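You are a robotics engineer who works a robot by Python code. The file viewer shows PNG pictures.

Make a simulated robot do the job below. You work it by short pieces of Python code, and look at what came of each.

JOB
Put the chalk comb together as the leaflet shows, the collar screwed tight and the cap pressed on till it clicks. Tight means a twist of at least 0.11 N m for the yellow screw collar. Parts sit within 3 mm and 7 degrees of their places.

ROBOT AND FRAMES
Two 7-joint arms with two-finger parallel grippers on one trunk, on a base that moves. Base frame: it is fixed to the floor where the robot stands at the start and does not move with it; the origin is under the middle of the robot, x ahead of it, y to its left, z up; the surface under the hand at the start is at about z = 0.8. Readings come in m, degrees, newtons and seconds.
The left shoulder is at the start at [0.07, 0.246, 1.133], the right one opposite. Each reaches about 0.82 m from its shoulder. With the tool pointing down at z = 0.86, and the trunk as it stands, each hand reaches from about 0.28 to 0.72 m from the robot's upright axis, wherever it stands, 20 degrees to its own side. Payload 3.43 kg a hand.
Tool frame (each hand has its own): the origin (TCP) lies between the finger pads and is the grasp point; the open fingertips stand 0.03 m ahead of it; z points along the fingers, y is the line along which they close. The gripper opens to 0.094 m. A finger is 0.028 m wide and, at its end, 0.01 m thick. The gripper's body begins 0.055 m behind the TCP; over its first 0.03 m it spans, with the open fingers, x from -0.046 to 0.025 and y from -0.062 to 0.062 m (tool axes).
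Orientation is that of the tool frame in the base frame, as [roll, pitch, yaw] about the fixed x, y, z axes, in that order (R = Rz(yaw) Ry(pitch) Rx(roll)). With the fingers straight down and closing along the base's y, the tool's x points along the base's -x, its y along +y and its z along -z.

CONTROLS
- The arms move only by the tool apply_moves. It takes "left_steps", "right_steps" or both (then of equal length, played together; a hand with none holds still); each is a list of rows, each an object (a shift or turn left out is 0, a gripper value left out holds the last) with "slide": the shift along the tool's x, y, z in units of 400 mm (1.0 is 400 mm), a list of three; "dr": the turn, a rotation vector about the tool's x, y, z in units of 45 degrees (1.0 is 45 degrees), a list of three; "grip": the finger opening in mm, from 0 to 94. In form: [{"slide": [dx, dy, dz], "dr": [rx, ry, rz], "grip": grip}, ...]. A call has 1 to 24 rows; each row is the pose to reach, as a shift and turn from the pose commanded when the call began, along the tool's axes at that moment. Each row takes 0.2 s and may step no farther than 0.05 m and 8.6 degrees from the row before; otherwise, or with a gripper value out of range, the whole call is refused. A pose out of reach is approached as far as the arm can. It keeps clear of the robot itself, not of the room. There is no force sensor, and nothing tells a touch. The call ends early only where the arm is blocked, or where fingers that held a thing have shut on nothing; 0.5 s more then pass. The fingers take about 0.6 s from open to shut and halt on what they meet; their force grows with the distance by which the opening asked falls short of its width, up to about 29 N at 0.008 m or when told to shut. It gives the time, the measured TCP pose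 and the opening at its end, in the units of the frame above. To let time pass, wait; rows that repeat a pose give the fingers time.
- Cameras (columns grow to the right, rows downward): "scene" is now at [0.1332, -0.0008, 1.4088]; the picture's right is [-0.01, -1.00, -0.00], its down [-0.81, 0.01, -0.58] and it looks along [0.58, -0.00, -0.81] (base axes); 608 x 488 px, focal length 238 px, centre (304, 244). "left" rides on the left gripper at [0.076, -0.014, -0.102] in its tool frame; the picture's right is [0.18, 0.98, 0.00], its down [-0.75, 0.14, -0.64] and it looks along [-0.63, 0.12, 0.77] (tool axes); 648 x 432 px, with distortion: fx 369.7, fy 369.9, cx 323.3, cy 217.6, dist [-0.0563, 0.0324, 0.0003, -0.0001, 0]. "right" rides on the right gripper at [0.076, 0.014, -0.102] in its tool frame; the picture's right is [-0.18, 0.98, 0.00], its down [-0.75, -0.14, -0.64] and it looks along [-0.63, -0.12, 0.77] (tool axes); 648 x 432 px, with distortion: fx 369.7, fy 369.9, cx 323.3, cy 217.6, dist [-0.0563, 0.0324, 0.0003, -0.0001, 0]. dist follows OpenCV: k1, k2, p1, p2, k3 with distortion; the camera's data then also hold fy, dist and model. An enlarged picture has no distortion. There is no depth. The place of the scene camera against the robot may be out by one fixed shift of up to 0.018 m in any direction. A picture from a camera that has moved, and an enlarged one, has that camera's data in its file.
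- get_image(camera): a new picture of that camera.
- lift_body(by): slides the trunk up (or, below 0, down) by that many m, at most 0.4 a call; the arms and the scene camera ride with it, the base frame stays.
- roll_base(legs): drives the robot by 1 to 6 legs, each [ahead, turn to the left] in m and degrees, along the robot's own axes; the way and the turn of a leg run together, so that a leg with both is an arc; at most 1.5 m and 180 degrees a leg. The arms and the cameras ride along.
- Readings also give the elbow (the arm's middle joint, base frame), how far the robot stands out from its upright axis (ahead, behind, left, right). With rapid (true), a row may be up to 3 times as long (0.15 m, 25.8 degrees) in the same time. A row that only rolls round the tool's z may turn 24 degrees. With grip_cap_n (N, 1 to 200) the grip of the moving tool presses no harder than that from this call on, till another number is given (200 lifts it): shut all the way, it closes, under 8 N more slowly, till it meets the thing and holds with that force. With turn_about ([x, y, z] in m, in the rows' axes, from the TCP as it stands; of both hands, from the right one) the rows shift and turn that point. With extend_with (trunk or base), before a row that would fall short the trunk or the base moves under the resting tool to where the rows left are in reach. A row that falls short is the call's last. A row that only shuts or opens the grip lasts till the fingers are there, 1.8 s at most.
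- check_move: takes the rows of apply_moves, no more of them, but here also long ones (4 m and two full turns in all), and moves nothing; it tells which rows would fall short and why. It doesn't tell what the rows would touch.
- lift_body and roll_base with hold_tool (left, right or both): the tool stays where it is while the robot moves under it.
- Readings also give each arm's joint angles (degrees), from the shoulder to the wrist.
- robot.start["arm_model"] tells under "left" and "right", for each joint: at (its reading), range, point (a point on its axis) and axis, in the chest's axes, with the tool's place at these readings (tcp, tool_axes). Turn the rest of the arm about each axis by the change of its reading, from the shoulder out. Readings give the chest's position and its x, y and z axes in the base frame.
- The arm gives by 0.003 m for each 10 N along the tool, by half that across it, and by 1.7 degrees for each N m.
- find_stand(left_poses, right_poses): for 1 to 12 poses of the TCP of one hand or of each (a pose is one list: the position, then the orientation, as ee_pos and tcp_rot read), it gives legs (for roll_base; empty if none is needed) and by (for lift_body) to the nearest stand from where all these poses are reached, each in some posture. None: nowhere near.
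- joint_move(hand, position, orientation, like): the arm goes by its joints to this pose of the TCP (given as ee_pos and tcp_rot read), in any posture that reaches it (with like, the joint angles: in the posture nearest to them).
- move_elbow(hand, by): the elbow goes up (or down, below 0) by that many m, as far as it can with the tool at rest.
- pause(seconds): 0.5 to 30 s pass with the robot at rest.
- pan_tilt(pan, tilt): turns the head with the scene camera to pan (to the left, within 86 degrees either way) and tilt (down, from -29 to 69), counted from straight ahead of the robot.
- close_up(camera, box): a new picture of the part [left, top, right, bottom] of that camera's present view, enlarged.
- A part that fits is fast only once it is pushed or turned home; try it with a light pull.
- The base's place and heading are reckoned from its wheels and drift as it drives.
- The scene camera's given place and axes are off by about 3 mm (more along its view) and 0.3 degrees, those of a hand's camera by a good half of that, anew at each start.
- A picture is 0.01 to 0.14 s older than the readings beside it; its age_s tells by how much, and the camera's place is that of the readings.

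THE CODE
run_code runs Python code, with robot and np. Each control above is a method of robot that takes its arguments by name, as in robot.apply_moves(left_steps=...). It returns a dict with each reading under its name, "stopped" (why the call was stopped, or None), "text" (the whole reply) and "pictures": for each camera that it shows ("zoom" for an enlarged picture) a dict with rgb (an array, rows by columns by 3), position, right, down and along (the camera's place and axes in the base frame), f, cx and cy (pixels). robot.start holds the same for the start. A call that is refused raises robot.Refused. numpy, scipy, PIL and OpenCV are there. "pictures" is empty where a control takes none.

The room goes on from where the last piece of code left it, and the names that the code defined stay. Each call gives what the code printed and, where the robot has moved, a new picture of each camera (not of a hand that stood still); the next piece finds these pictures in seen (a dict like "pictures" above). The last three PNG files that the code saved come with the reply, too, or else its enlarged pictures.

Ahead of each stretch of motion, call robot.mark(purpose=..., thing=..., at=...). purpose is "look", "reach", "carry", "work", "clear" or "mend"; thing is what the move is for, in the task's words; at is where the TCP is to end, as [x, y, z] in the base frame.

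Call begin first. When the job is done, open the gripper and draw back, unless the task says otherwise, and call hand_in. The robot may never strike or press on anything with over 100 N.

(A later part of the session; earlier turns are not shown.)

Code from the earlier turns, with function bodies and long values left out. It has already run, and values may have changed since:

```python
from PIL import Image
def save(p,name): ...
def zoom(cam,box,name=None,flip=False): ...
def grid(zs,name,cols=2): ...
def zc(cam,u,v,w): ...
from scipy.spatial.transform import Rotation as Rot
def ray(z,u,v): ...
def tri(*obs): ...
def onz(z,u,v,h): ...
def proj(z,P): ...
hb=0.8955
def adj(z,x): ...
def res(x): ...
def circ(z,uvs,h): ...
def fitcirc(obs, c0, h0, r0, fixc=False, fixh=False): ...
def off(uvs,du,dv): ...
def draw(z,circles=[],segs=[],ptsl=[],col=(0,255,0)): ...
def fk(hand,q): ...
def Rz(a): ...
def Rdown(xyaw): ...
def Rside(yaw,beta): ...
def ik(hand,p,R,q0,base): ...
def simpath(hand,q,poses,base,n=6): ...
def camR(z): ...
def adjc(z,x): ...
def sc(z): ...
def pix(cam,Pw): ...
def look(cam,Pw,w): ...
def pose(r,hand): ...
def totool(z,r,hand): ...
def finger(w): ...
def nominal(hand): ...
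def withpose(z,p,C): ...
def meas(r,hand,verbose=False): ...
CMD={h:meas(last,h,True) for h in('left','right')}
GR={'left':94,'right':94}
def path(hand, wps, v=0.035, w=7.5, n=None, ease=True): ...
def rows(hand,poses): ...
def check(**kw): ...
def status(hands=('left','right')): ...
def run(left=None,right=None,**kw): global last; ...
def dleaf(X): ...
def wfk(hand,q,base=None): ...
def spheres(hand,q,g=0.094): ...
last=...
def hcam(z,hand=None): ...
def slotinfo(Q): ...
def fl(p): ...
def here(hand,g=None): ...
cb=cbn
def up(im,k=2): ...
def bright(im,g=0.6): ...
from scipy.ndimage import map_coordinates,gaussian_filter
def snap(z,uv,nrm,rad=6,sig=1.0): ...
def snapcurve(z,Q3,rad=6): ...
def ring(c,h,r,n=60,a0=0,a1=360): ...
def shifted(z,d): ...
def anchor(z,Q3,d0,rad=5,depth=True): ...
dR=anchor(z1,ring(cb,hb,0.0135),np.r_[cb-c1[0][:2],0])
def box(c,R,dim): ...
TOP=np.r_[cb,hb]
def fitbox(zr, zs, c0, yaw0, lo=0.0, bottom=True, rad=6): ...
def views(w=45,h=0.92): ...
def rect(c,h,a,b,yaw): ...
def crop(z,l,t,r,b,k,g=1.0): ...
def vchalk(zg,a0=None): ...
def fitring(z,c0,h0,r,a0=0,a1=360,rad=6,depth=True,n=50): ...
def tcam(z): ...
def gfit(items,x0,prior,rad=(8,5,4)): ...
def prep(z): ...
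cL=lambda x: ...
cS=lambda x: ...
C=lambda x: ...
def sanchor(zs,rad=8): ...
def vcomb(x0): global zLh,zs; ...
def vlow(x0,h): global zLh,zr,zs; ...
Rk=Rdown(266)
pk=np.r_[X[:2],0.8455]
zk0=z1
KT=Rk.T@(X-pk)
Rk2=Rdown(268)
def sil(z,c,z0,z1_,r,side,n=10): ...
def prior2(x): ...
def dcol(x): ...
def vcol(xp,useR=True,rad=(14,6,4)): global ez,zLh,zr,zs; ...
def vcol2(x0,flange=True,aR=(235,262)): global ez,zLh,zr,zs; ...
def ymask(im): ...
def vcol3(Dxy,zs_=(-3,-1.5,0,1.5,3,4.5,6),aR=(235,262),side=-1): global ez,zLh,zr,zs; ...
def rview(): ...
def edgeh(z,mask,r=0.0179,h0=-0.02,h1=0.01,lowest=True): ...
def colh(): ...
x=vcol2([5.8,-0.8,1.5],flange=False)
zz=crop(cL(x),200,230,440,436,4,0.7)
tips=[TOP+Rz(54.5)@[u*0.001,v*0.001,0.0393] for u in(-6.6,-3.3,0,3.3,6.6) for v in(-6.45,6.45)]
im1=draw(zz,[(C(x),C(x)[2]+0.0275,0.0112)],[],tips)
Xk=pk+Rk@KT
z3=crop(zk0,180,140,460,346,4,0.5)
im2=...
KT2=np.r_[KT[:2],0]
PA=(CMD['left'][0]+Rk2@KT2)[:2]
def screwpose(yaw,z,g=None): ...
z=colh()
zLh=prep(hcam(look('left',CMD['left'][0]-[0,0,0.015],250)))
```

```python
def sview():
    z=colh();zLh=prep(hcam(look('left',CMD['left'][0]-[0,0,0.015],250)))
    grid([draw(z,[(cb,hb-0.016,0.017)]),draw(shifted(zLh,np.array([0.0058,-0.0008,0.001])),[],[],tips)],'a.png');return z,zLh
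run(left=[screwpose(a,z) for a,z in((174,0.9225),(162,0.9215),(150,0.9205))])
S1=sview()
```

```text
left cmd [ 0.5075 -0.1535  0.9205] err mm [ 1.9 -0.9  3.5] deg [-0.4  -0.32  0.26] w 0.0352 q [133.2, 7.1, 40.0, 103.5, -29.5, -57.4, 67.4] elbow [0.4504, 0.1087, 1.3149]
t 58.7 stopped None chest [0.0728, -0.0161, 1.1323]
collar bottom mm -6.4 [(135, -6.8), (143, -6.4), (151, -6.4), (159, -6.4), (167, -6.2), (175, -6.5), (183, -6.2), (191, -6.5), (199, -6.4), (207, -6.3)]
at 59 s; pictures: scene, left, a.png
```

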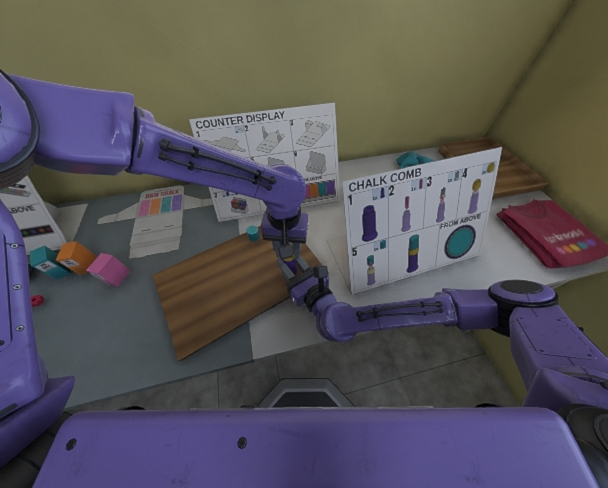

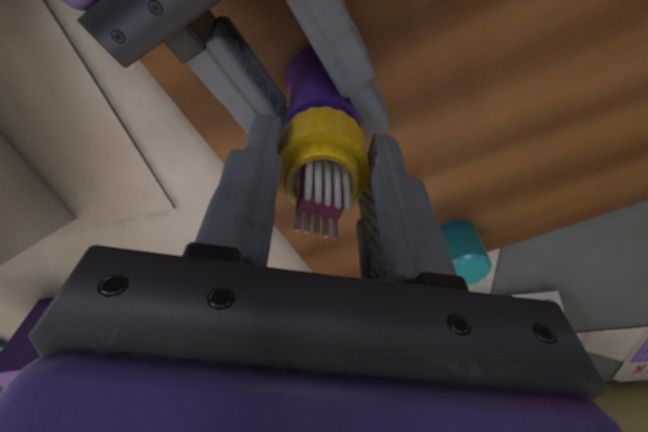

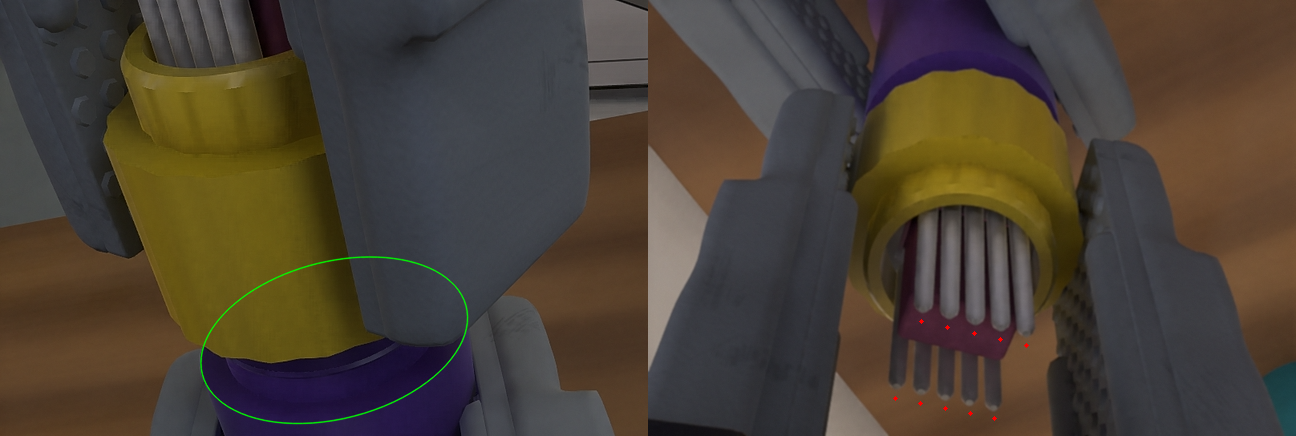

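```python
print(last['text'].split('\n')[11:13])
yaws=list(range(135,-76,-15))
check(left=[screwpose(a,0.9225-0.0035*(150-a)/360) for a in yaws]);print(list(enumerate(yaws,1)))
yaws=list(range(165,360,15))
check(left=[screwpose(a,0.9225) for a in yaws]);print(list(enumerate(yaws,1)))
zoom('scene',[230,200,370,312],'a.png')
```

```text
["left joints allow a turn about the tool's z of: [280.0, -120.0]", 'trunk travel left (down, up): [-0.713, 0.127]']
left hand would fall short: row 13, 14, 15 (row 13: the arm would meet the robot's body; short by 0.001 m and 27.0 degrees; another posture of the arm reaches the last pose; with extend_with the robot looks for a place from which the rows are in reach)
[(1, 135), (2, 120), (3, 105), (4, 90), (5, 75), (6, 60), (7, 45), (8, 30), (9, 15), (10, 0), (11, -15), (12, -30), (13, -45), (14, -60), (15, -75)]
left hand would fall short: row 10, 11, 12, 13 (row 10: the arm would meet the robot's body; short by 0.0 m and 12.0 degrees; another posture of the arm reaches the last pose; with extend_with the robot looks for a place from which the rows are in reach)
[(1, 165), (2, 180), (3, 195), (4, 210), (5, 225), (6, 240), (7, 255), (8, 270), (9, 285), (10, 300), (11, 315), (12, 330), (13, 345)]
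at 59 s; pictures: scene, a.png
```

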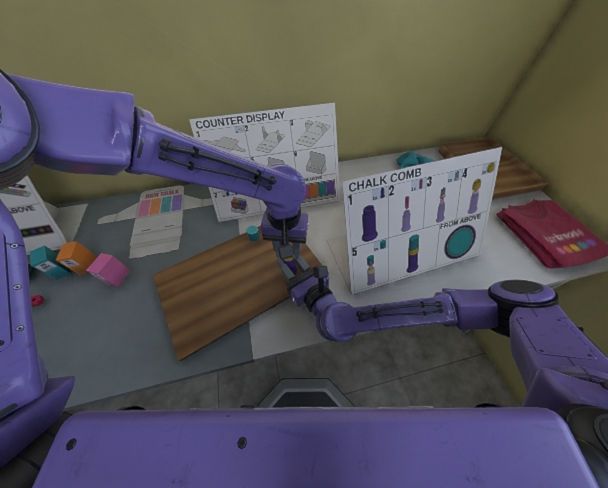

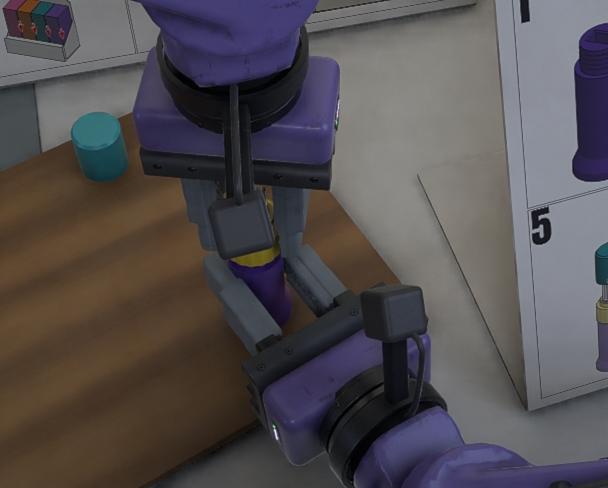

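```python
PA=PA+[0.0004,0]
def lview(): return prep(look('left',CMD['left'][0]+CMD['left'][1]@[0,0,0.0195],220))
def lfix(): 
    z=zoom('left',[215,95,435,243]);z['cam']='left';return z
a0=lfix()
yaws=[142,124,106,88,70,52,34,16,-2,-14,-20]
run(left=[screwpose(a,0.9232-0.0035*(150-a)/360,0) for a in yaws],grip_cap_n=9)
status(['right'])
z=colh();a1=lfix()
grid([a0,draw(shifted(hcam(a1),np.array([0.0058,-0.0008,0.001])),[],[],tips),z],'a.png')
```

```text
left cmd [ 0.5071 -0.1527  0.9215] err mm [ 0.4 -0.6  0.9] deg [-0.42 -0.16 -0.21] w 0.0351 q [105.9, 26.1, 70.0, 103.9, -53.2, -88.2, -77.2] elbow [0.519, 0.174, 1.196]
t 61.5 stopped None chest [0.0731, -0.0162, 1.1322]
right cmd [ 0.4964 -0.1569  0.8594] err mm [-0.3  0.1  0.5] deg [-0.25 -0.12 -0.1 ] w 0.0324 q [56.0, 34.4, 75.9, 117.8, -59.2, 68.3, 82.0] elbow [0.173, -0.4787, 0.9838]
t 61.5 stopped None chest [0.0731, -0.0162, 1.1322]
collar bottom mm -7.7 [(135, -7.4), (143, -8.0), (151, -7.7), (159, -7.6), (167, -7.8), (175, -7.7), (183, -8.0), (191, -7.7), (199, -7.7), (207, -7.8), (215, -7.5)]
at 62 s; pictures: scene, left, a.png
```

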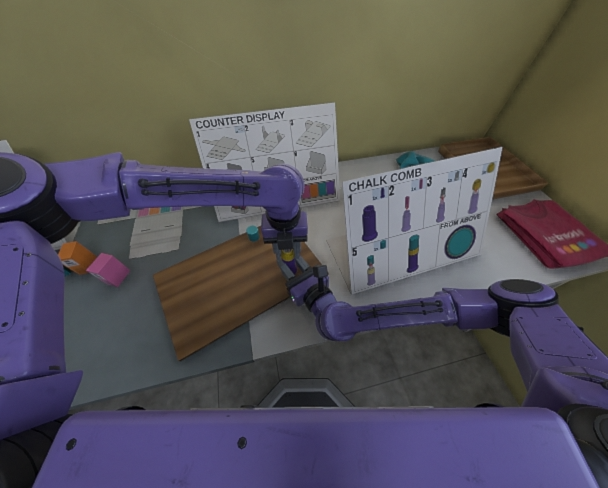

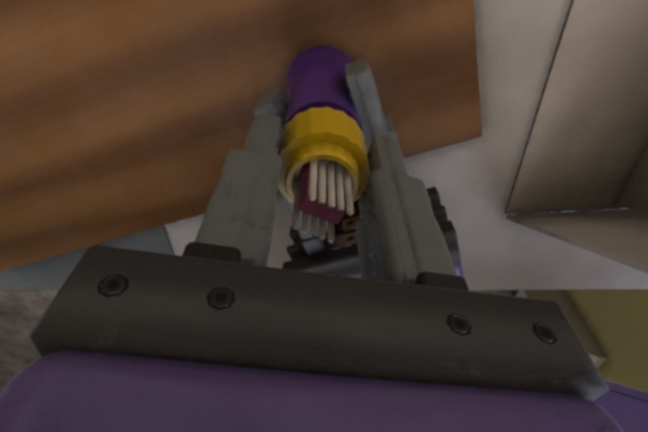

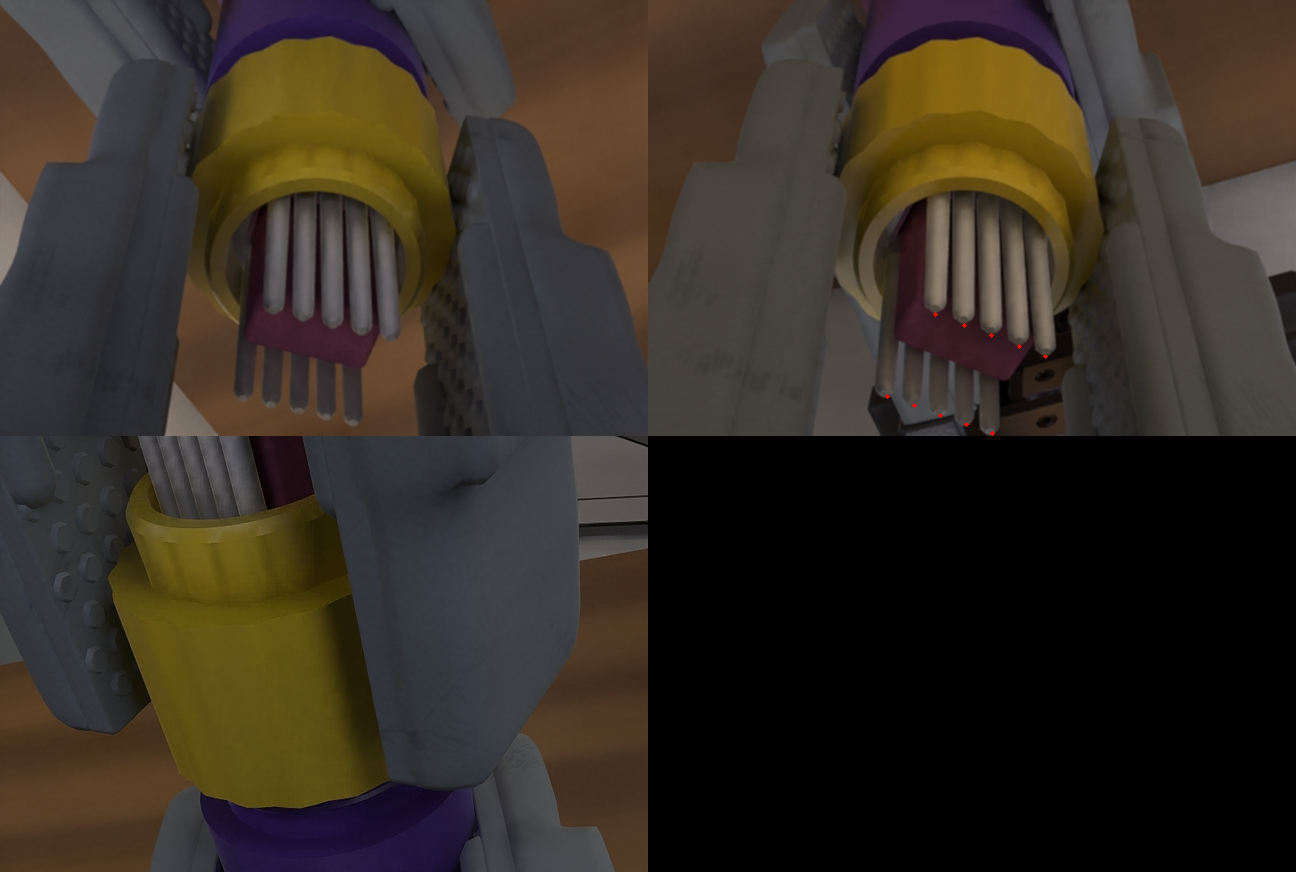

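```python
YAW=-20
def rewind(y1=278,z=0.9245):
    global YAW
    z0=CMD['left'][0][2];n=int(np.ceil((y1-YAW-16)/23))
    ys=[YAW+8]+list(np.linspace(YAW+8,y1-8,n+1)[1:])+[y1]
    P_=[screwpose(YAW,z0,48)]+[screwpose(a,z0+(z-z0)*min(1,(i+1)/4)) for i,a in enumerate(ys)]
    t=robot.check_move(left_steps=rows('left',P_[:1]+P_[1:]))['text'] if False else None
    run(left=P_);YAW=y1
def rows(hand,poses):
    p0,R0=CMD[hand];out=[];g0=GR[hand];prev=np.zeros(3)
    for p,R,g in poses:
        rv=Rot.from_matrix(R0.T@R).as_rotvec();a=np.linalg.norm(rv)
        if a>1e-6:
            alt=rv*(a-2*np.pi)/a
            if np.linalg.norm(alt-prev)<np.linalg.norm(rv-prev): rv=alt
        prev=rv
        d={'slide':fl(R0.T@(p-p0)/0.4),'dr':fl(np.degrees(rv)/45)}
        if g is not None and abs(g-g0)>1e-6: d['grip']=float(g);g0=g
        out.append(d)
    return out
def stroke(y1,step=20,**kw):
    global YAW
    z0=CMD['left'][0][2];n=max(1,int(np.ceil((YAW-y1-14)/step)))
    ys=[YAW-7]+list(np.linspace(YAW-7,y1+7,n+1)[1:])+[y1]
    P_=[screwpose(a,z0-0.0004-0.003*(YAW-a)/360,0) for a in ys]
    t=robot.check_move(left_steps=rows('left',P_))['text'];print(t)
    if t.startswith('every'): run(left=P_,**kw);YAW=y1
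check(left=[screwpose(a,0.924,48) for a in np.linspace(0,278,14)])
rewind()
a0=lfix();z=colh();grid([a0,z],'a.png')
```

```text
every row is in reach
left cmd [ 0.5076 -0.1525  0.9245] err mm [ 1.2 -0.3 -0.4] deg [-0.13  0.01 -0.  ] w 0.048 q [147.3, -16.0, 22.7, 103.5, 12.7, -47.0, 160.7] elbow [0.356, 0.0329, 1.3487]
t 65.5 stopped None chest [0.0731, -0.0164, 1.1326]
collar bottom mm -7.65 [(235, -7.5), (243, -7.9), (251, -7.2), (259, -7.8)]
at 66 s; pictures: scene, left, a.png
```

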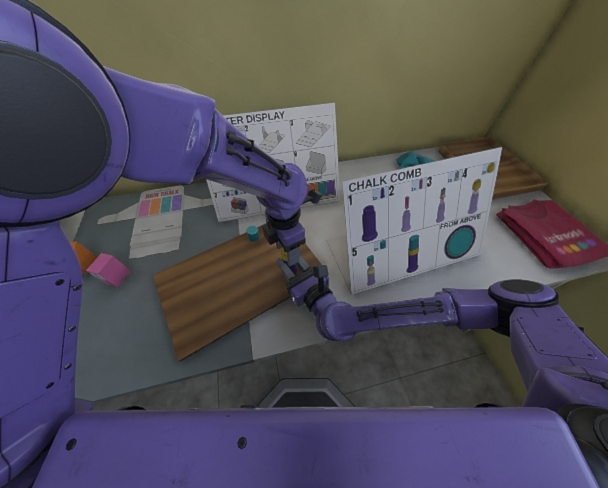

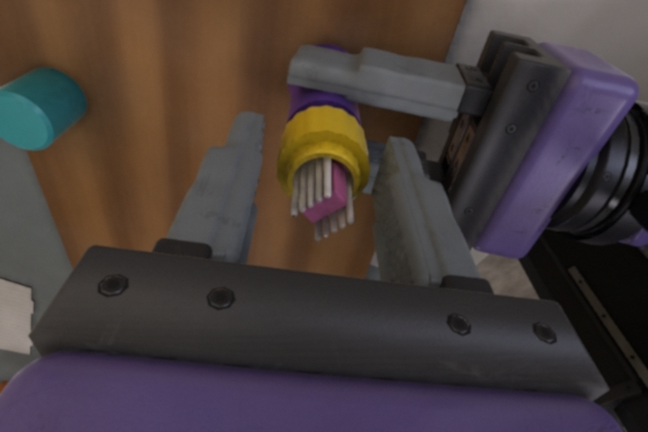

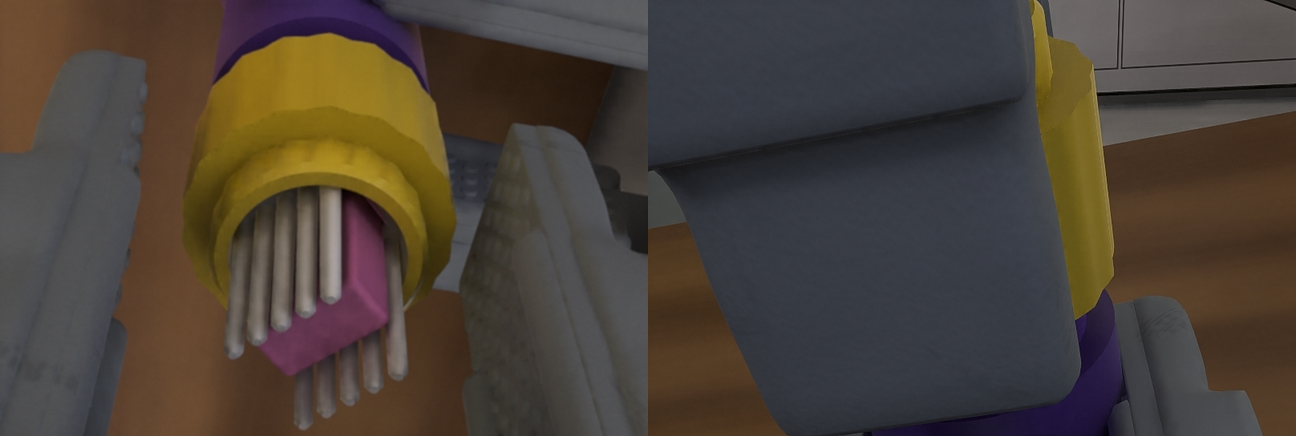

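```python
def cycle(y1=-18):
    run(left=[here('left',0)],grip_cap_n=9)
    a0=lfix();stroke(y1)
    z=colh();a1=lfix()
    grid([a0,draw(shifted(hcam(a1),np.array([0.0058,-0.0008,0.001])),[],[],tips),z],'a.png')
cycle()
```

```text
left cmd [ 0.5076 -0.1525  0.9245] err mm [ 0.8 -0.2 -0.5] deg [-0.12  0.02  0.  ] w 0.0355 q [147.3, -16.1, 22.7, 103.5, 12.8, -47.1, 160.7] elbow [0.356, 0.0329, 1.3487]
t 67.0 stopped None chest [0.073, -0.0162, 1.1326]
every row is in reach
left cmd [ 0.507  -0.1527  0.9216] err mm [ 1.1 -0.3 -0.2] deg [-0.37  0.06 -0.2 ] w 0.0355 q [105.2, 26.3, 70.4, 103.7, -53.3, -88.6, -75.4] elbow [0.5192, 0.1716, 1.1933]
t 70.9 stopped None chest [0.0731, -0.0162, 1.1327]
collar bottom mm -10.149999999999999 [(135, -10.0), (143, -9.8), (151, -10.3), (159, -9.9), (167, -10.3), (175, -10.0), (183, -10.2), (191, -10.2), (199, -10.0), (207, -10.3), (215, -10.0)]
at 71 s; pictures: scene, left, a.png
```

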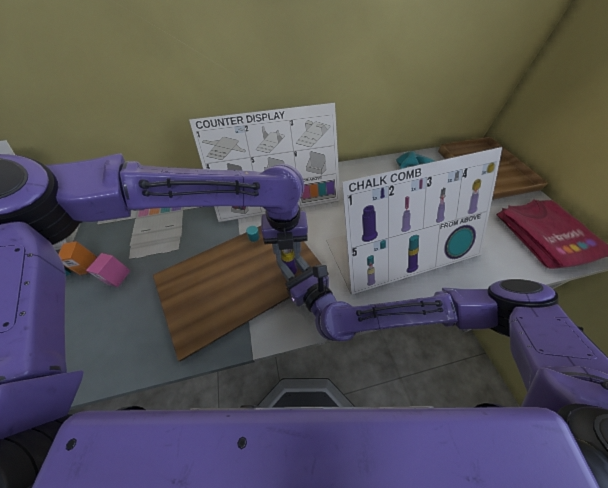

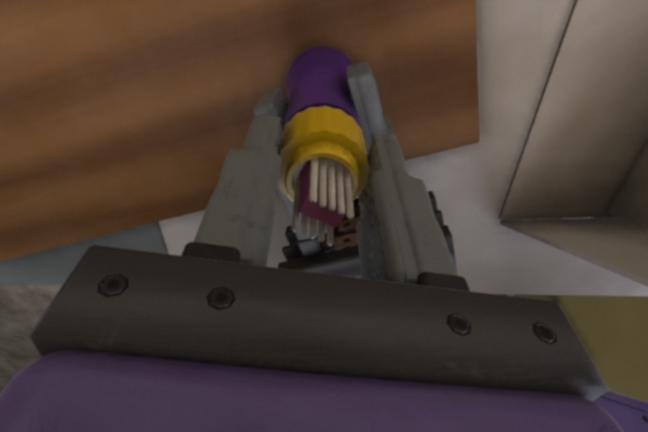

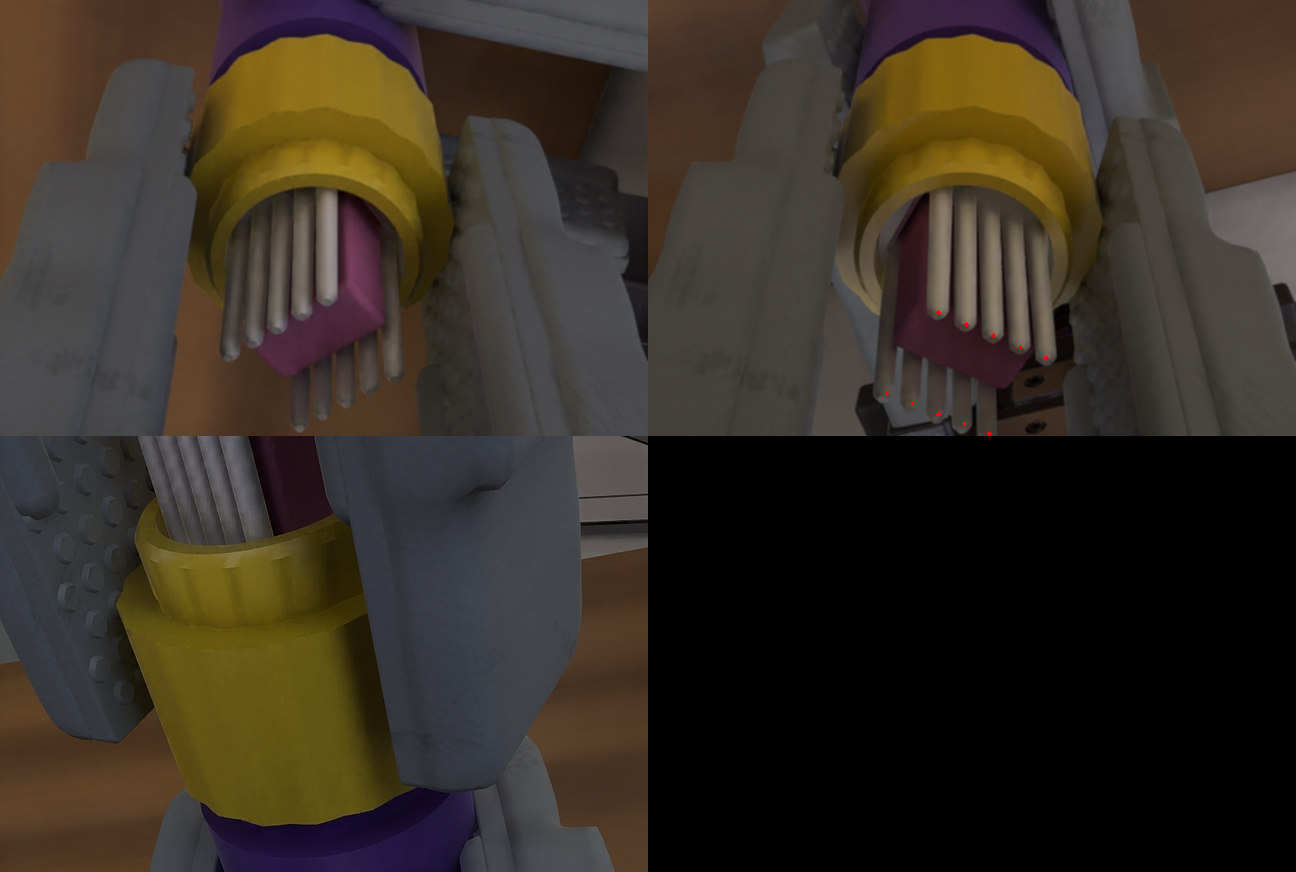

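```python
rewind();assert not last['stopped'];cycle()
```

```text
left cmd [ 0.5076 -0.1525  0.9245] err mm [ 1.7 -1.2  0.8] deg [-0.01  0.14  0.12] w 0.0489 q [147.3, -15.8, 22.6, 103.3, 12.9, -47.5, 160.8] elbow [0.36, 0.0325, 1.3498]
t 74.9 stopped None chest [0.0732, -0.0163, 1.1322]
left cmd [ 0.5076 -0.1525  0.9245] err mm [ 1.3 -1.2  0. ] deg [-0.    0.15  0.06] w 0.0355 q [147.4, -15.9, 22.7, 103.4, 12.9, -47.4, 160.8] elbow [0.3553, 0.0324, 1.3492]
t 76.3 stopped None chest [0.073, -0.0163, 1.1322]
every row is in reach
left cmd [ 0.507  -0.1527  0.9216] err mm [ 1.2 -1.1  0.9] deg [-0.44  0.01  0.05] w 0.0356 q [104.7, 26.4, 71.0, 103.7, -53.6, -89.0, -74.8] elbow [0.5197, 0.1751, 1.1938]
t 80.2 stopped None chest [0.073, -0.0154, 1.1328]
collar bottom mm -12.7 [(135, -12.8), (143, -12.3), (151, -12.7), (159, -12.6), (167, -12.6), (175, -12.9), (183, -12.6), (191, -12.8), (199, -12.7), (207, -12.7), (215, -12.7), (223, -12.3)]
at 80 s; pictures: scene, a.png
```

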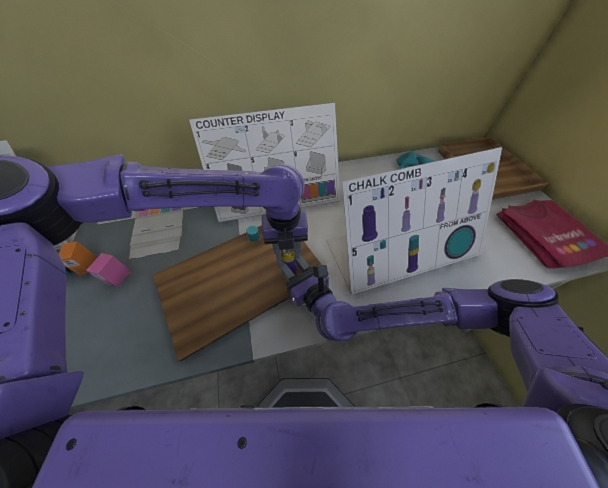

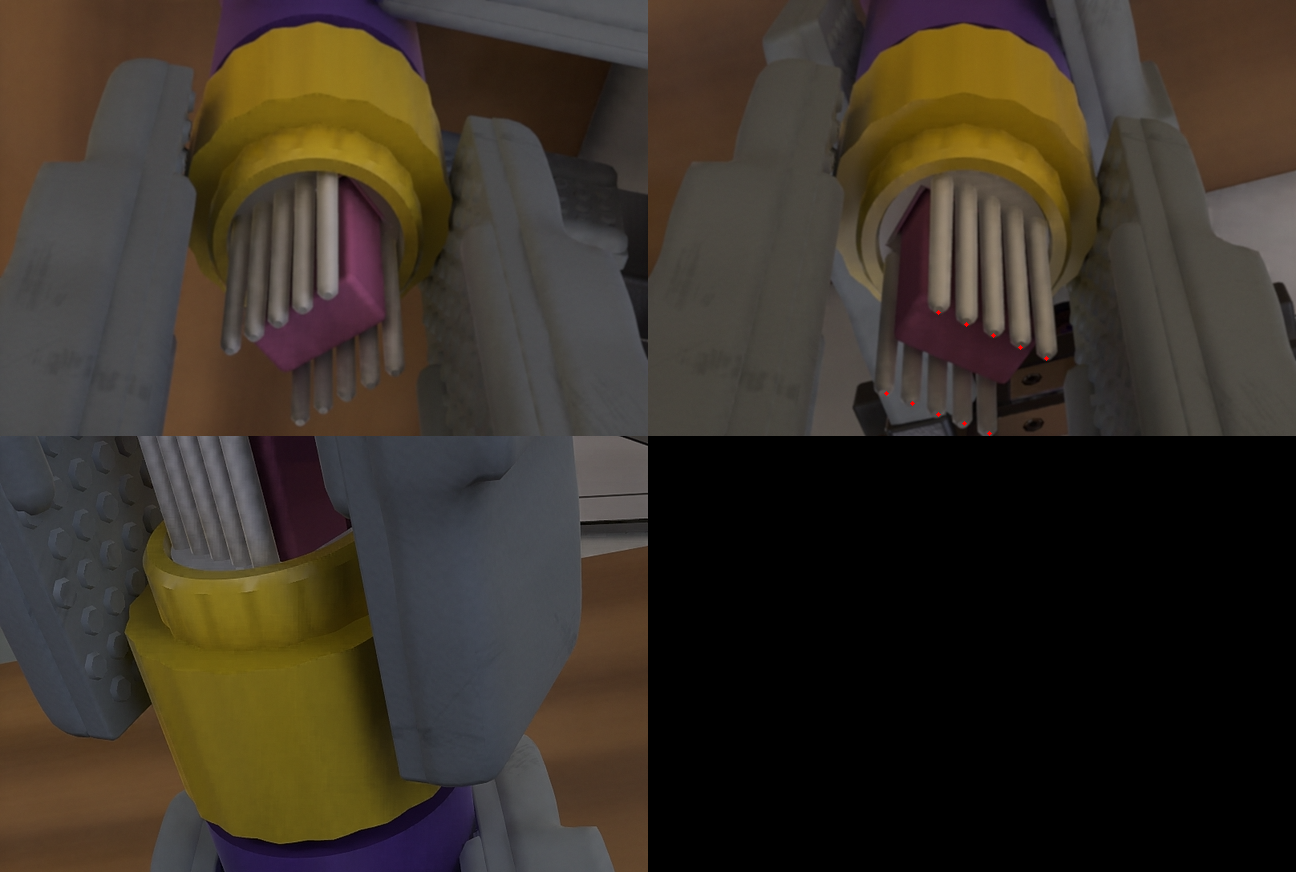

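```python
rewind(z=0.9235);assert not last['stopped']
run(left=[here('left',0)],grip_cap_n=9)
A0=lfix();stroke(110)
def scheck():
    global A1,ZR
    ZR=colh();A1=lfix();status(['right'])
    grid([A0,draw(shifted(hcam(A1),np.array([0.0058,-0.0008,0.001])),[],[],tips),ZR],'a.png')
scheck();ZR0=ZR
```

```text
left cmd [ 0.5076 -0.1525  0.9235] err mm [ 1.2 -0.7  0.5] deg [-0.18 -0.24  0.14] w 0.0479 q [147.2, -15.7, 22.8, 103.8, 12.0, -46.5, 161.1] elbow [0.3565, 0.0361, 1.349]
t 84.2 stopped None chest [0.0729, -0.0154, 1.1323]
left cmd [ 0.5076 -0.1525  0.9235] err mm [ 1.2 -0.8 -0. ] deg [-0.11 -0.04  0.21] w 0.0356 q [147.1, -15.7, 22.8, 103.6, 12.2, -46.9, 161.1] elbow [0.3565, 0.0361, 1.349]
t 85.6 stopped None chest [0.0729, -0.0155, 1.1323]
every row is in reach
left cmd [ 0.5075 -0.1536  0.9217] err mm [ 1.3 -1.1  0.2] deg [-0.08 -0.16 -0.31] w 0.0356 q [125.1, 14.7, 48.8, 103.1, -40.0, -66.7, 37.2] elbow [0.4806, 0.135, 1.2803]
t 88.2 stopped None chest [0.0728, -0.0156, 1.1329]
collar bottom mm -13.5 [(135, -13.5), (143, -14.2)]
right cmd [ 0.4964 -0.1569  0.8594] err mm [-0.7 -0.2  0.3] deg [-0.26 -0.08 -0.05] w 0.0324 q [55.8, 34.3, 75.9, 117.6, -59.5, 68.3, 82.1] elbow [0.175, -0.4793, 0.9854]
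t 88.2 stopped None chest [0.0728, -0.0156, 1.1329]
at 88 s; pictures: scene, left, a.png
```

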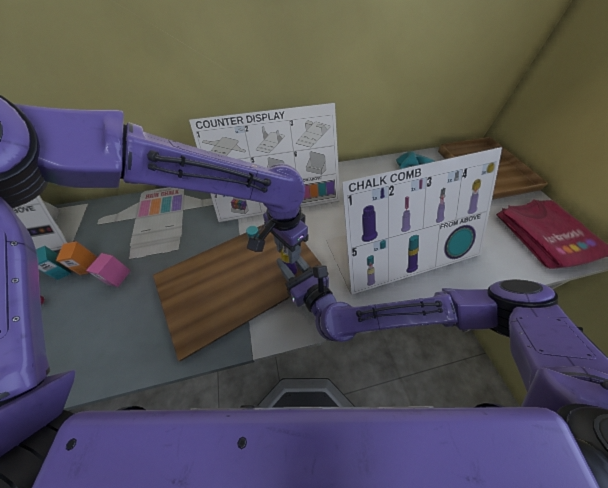

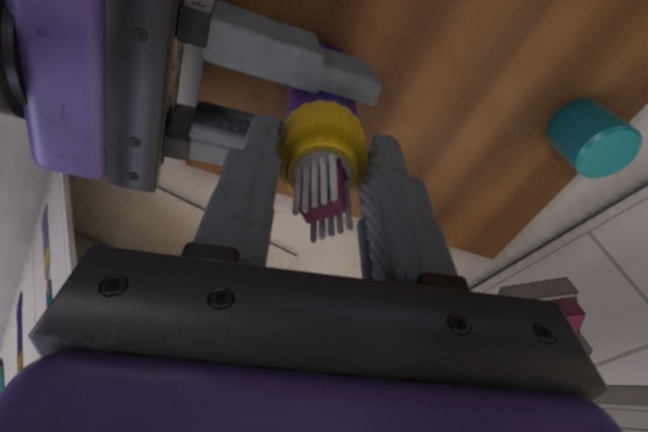

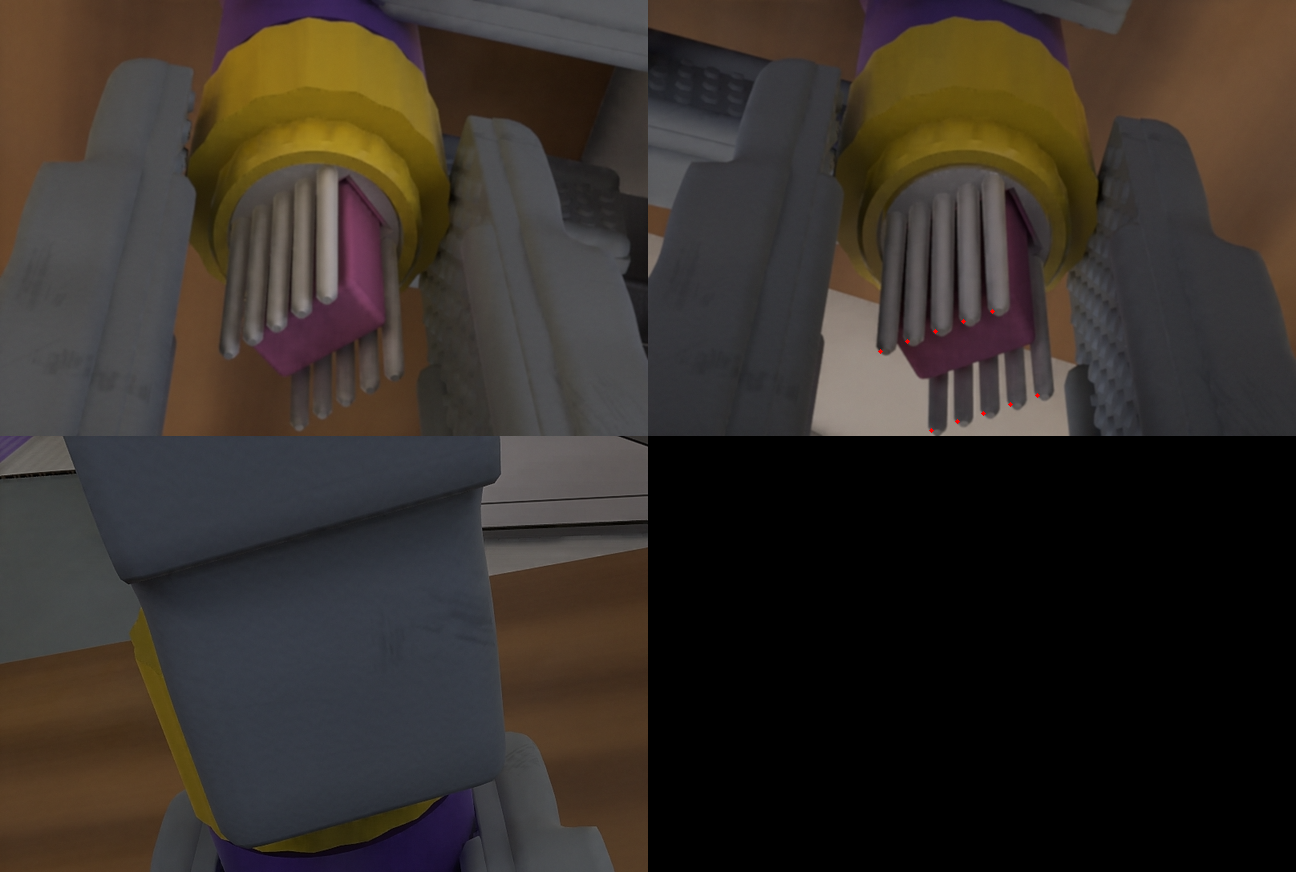

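```python
def facets(z,zt):
    zt_=tcam(z);M=gaussian_filter(ymask(z['rgb']).astype(float),1);an=np.arange(-62,42,0.5);rs=np.arange(0.015,0.022,0.00002);o=[]
    for a in an:
        q=proj(zt_,np.stack([0.0006+rs*np.cos(np.radians(a)),rs*np.sin(np.radians(a)),zt+0*rs],1))
        o.append(rs[0]+0.00002*map_coordinates(M,[q[:,1],q[:,0]],order=1).sum())
    o=np.array(o)*1000;o-=np.polyval(np.polyfit(an,o,3),an)
    sp={n:(o*np.hanning(len(o))*np.exp(1j*n*np.radians(an))).sum() for n in range(12,30)}
    n=max(sp,key=lambda k:abs(sp[k]));return n,round(np.degrees(np.angle(sp[n]))/n,1),round(abs(sp[n]),1)
print(facets(A0,0.042),facets(A1,0.042))
stroke(60,step=13);scheck();print(facets(A1,0.042))
```

```text
(18, np.float64(6.7), np.float64(9.6)) (18, np.float64(5.8), np.float64(10.3))
every row is in reach
left cmd [ 0.507  -0.1534  0.9209] err mm [ 1.6 -0.2  0.6] deg [-0.13 -0.37  0.12] w 0.0356 q [117.3, 20.6, 57.4, 103.7, -47.3, -75.7, -4.6] elbow [0.5019, 0.1541, 1.2478]
t 89.8 stopped None chest [0.0725, -0.0153, 1.1314]
collar bottom mm -14.3 [(167, -14.3), (175, -14.5), (183, -14.2), (191, -14.6), (199, -14.3), (207, -14.4), (215, -14.4), (223, -14.1), (231, -14.5), (239, -13.9), (247, -14.1), (255, -13.6), (263, -13.6)]
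right cmd [ 0.4964 -0.1569  0.8594] err mm [-1.3 -1.4  0. ] deg [-0.03 -0.24 -0.35] w 0.0324 q [55.7, 34.6, 75.9, 117.9, -59.8, 68.7, 82.2] elbow [0.1745, -0.4801, 0.9842]
t 89.8 stopped None chest [0.0725, -0.0153, 1.1314]
(19, np.float64(-1.6), np.float64(0.5))
at 90 s; pictures: scene, left, a.png
```

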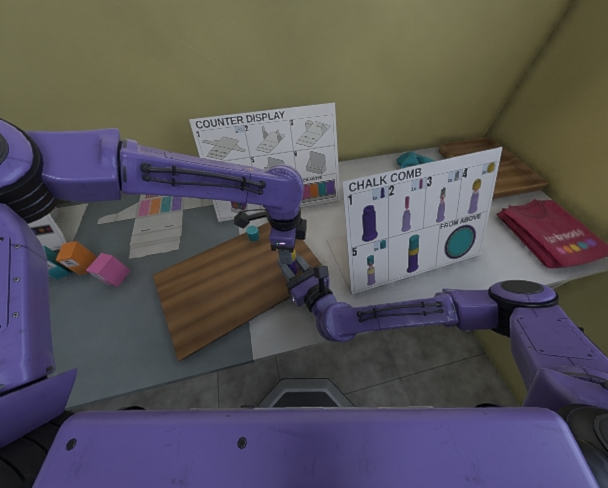

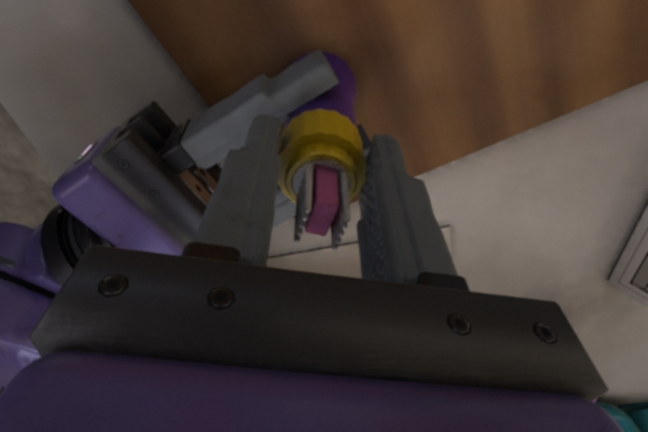

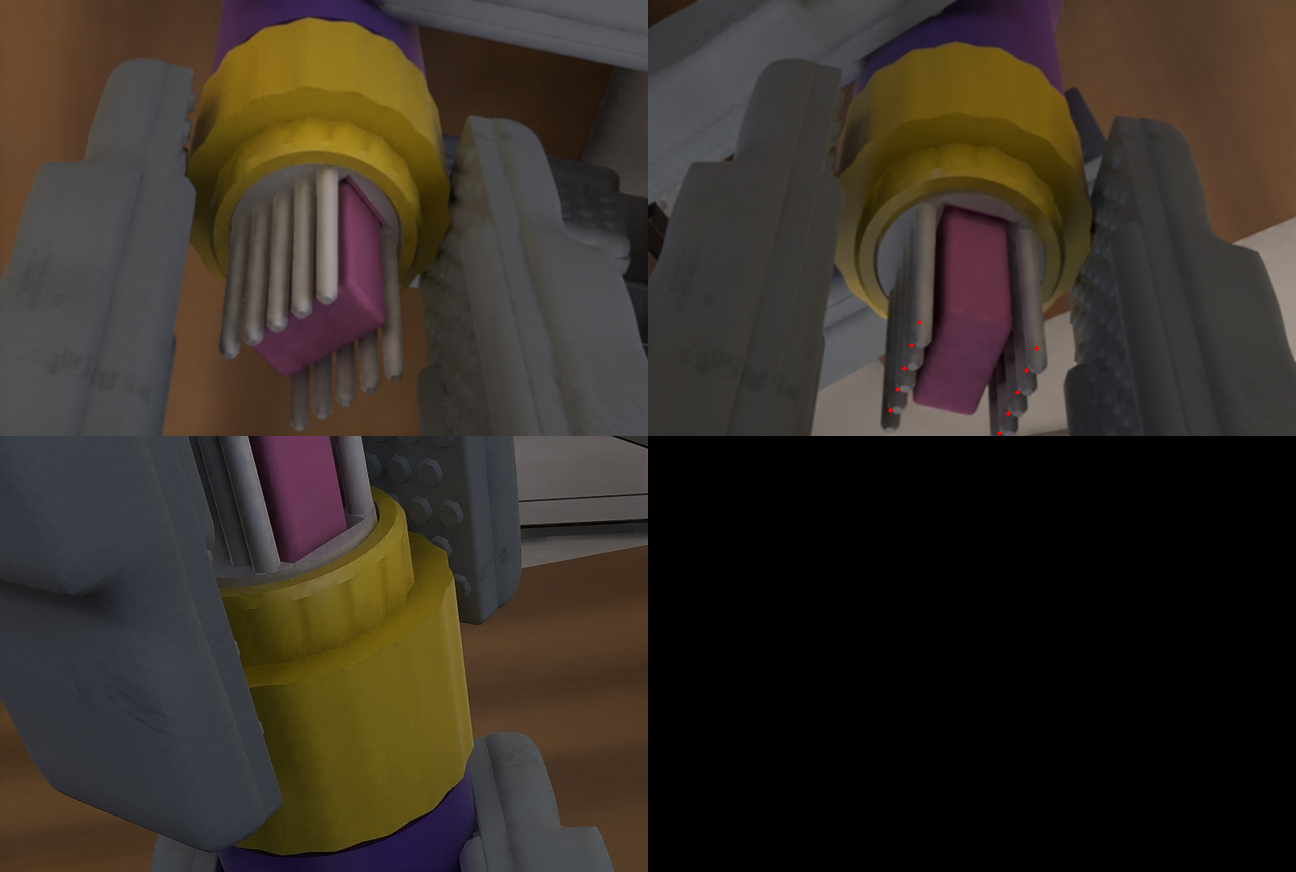

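```python
ZR1=ZR;A0=A1
def rbig(): return prep(shifted(hcam(zoom('right',[240,70,390,171]),'right'),dR))
B0=rbig()
z0=CMD['left'][0][2]
run(left=[screwpose(a,z0,0) for a in(59,55,51,48)],grip_cap_n=15);YAW=48
scheck();B1=rbig()
grid([B0,B1],'b.png',cols=1)
HL0=robot.get_image(camera='left')['pictures']['left'];HR0=robot.get_image(camera='right')['pictures']['right']
```

```text
left cmd [ 0.507  -0.1533  0.9209] err mm [ 1.5 -0.9  0.1] deg [-0.12 -0.27  0.49] w 0.0356 q [115.1, 21.7, 59.7, 103.6, -48.5, -78.1, -14.7] elbow [0.5023, 0.1573, 1.2358]
t 91.1 stopped None chest [0.0725, -0.0153, 1.1318]
collar bottom mm -14.3 [(155, -14.3), (163, -14.1), (171, -14.5), (179, -14.3), (187, -14.3), (195, -14.5), (203, -14.2), (211, -14.5), (219, -14.2), (227, -14.4), (235, -14.3), (243, -14.0), (251, -14.3), (259, -13.3)]
right cmd [ 0.4964 -0.1569  0.8594] err mm [-0.3  0.   0.7] deg [-0.1  -0.19 -0.29] w 0.0324 q [55.7, 34.5, 75.9, 117.8, -59.7, 68.6, 82.2] elbow [0.1745, -0.4801, 0.9842]
t 91.1 stopped None chest [0.0725, -0.0153, 1.1318]
at 91 s; pictures: scene, left, a.png, b.png
```

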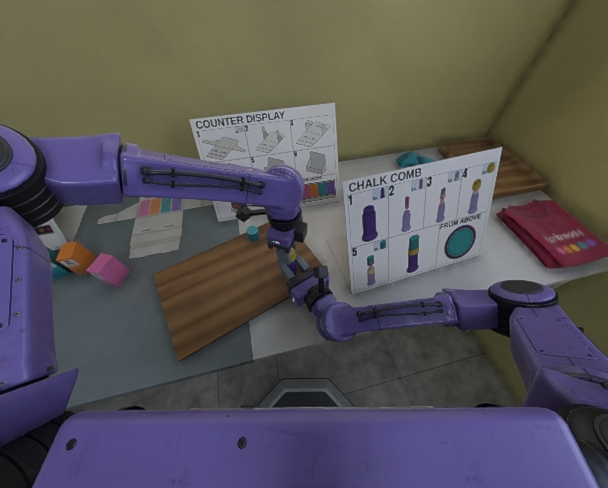

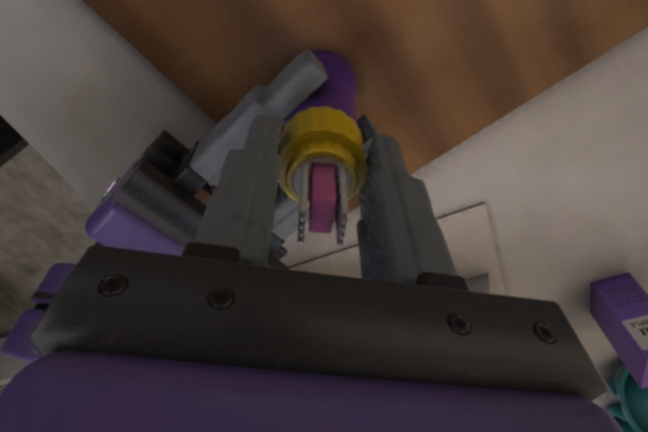

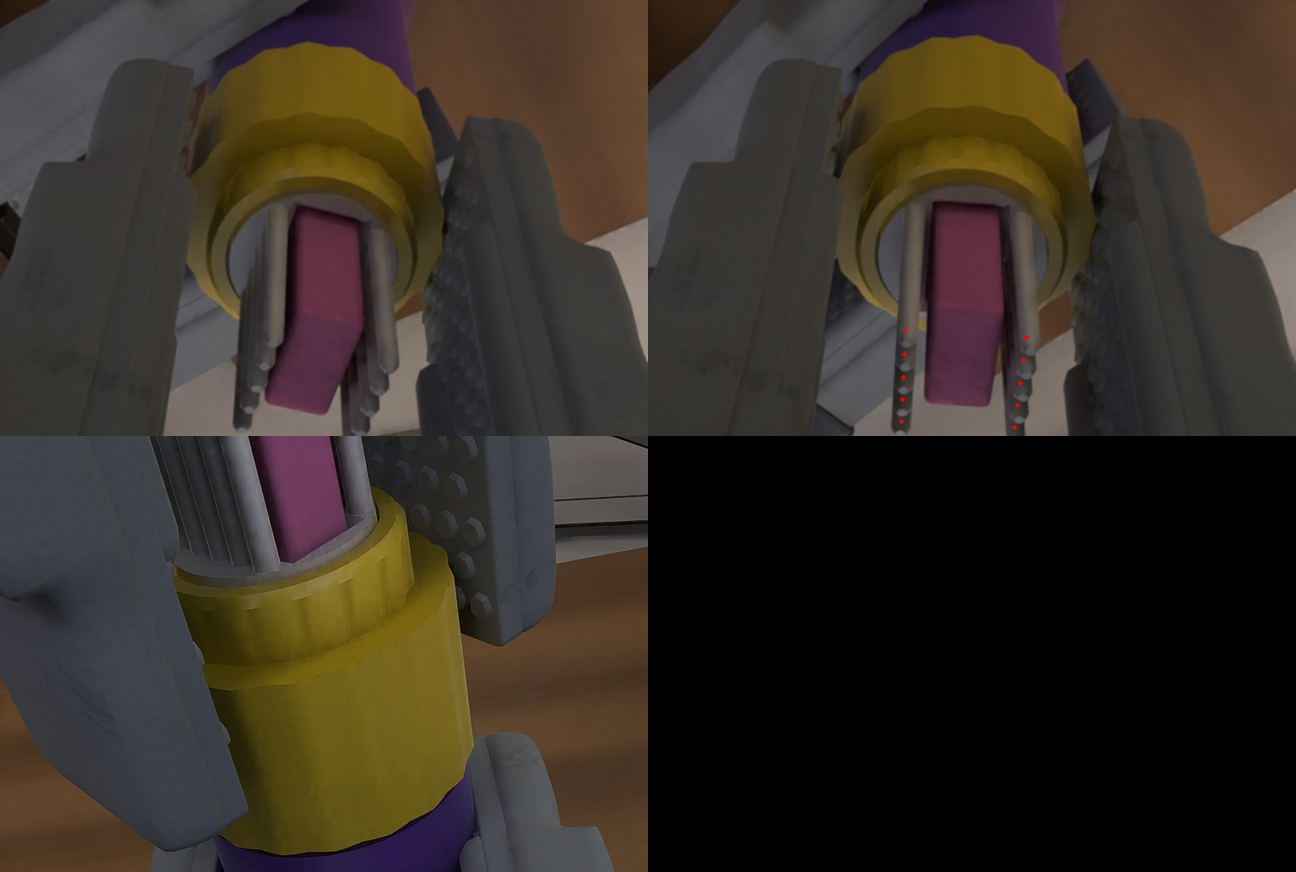

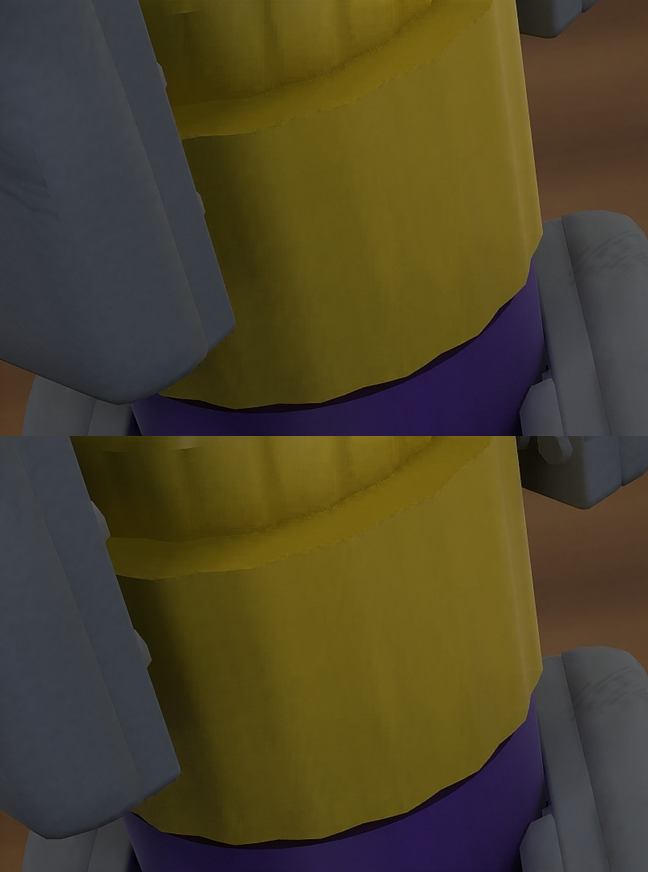

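```python
p0,Rq=CMD['left']
robot.mark(purpose='clear',thing='yellow screw collar',at=fl(p0+[0,0,0.06]))
run(left=[(p0,Rq,52)])
cq=np.array([0.658,-0.095])
pl=path('left',[(p0+[0,0,0.045],Rq,56),(p0+[0.03,0.012,0.066],Rq,56),(np.r_[cq-[0.04,0.016],0.965],Rq,56),(np.r_[cq,0.895],Rq,56)],v=0.028)
for p,R,g in pl: print(p,g)
check(left=pl)
robot.mark(purpose='reach',thing='cap',at=fl(np.r_[cq,0.852]))
run(left=pl)
z1=prep(hcam(look('left',[*cq,0.835],150)));zr=colh();zs=sanchor(views(w=45,h=0.91)[1])
grid([draw(z1,[(cq,0.8485,0.0149)]),zr,draw(zs,[],[],tips)],'a.png')
```

```text
left cmd [ 0.507  -0.1533  0.9209] err mm [ 0.1 -0.3 -0.1] deg [-0.03 -0.26 -0.09] w 0.0527 q [115.1, 21.8, 59.8, 103.8, -48.7, -78.1, -15.1] elbow [0.5055, 0.1567, 1.2356]
t 91.6 stopped None chest [0.0725, -0.0153, 1.1318]
[ 0.507  -0.1533  0.9388] 53.35302204301542
[ 0.507  -0.1533  0.9626] 55.60805878137445
[ 0.5196 -0.1482  0.9808] 56.0
[ 0.5437 -0.1387  0.9867] 56.0
[ 0.5682 -0.1295  0.983 ] 56.0
[ 0.5932 -0.1203  0.9761] 56.0
[ 0.6144 -0.1124  0.967 ] 56.0
[ 0.6302 -0.1062  0.9544] 56.0
[ 0.6437 -0.1009  0.9338] 56.0
[ 0.6544 -0.0966  0.9078] 56.0
[ 0.658 -0.095  0.895] 56.0
every row is in reach
left cmd [ 0.658 -0.095  0.895] err mm [ 0.2 -2.7 -0.1] deg [-0.02 -0.19 -0.13] w 0.0554 q [105.7, 29.3, 59.5, 82.2, -48.7, -83.0, -38.8] elbow [0.5183, 0.1908, 1.1899]
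t 94.3 stopped None chest [0.0734, -0.015, 1.1327]
collar bottom mm -14.3 [(135, -14.3), (143, -14.0), (151, -14.4), (159, -14.3), (167, -14.3), (175, -14.5), (183, -14.2), (191, -14.4), (199, -14.3), (207, -14.4), (215, -14.4), (223, -14.2), (231, -14.4), (239, -13.9), (247, -14.1), (255, -13.7), (263, -13.6)]
anchor [-0.16    0.0559 -0.1106] med px 0.99
at 94 s; pictures: scene, left, a.png
```

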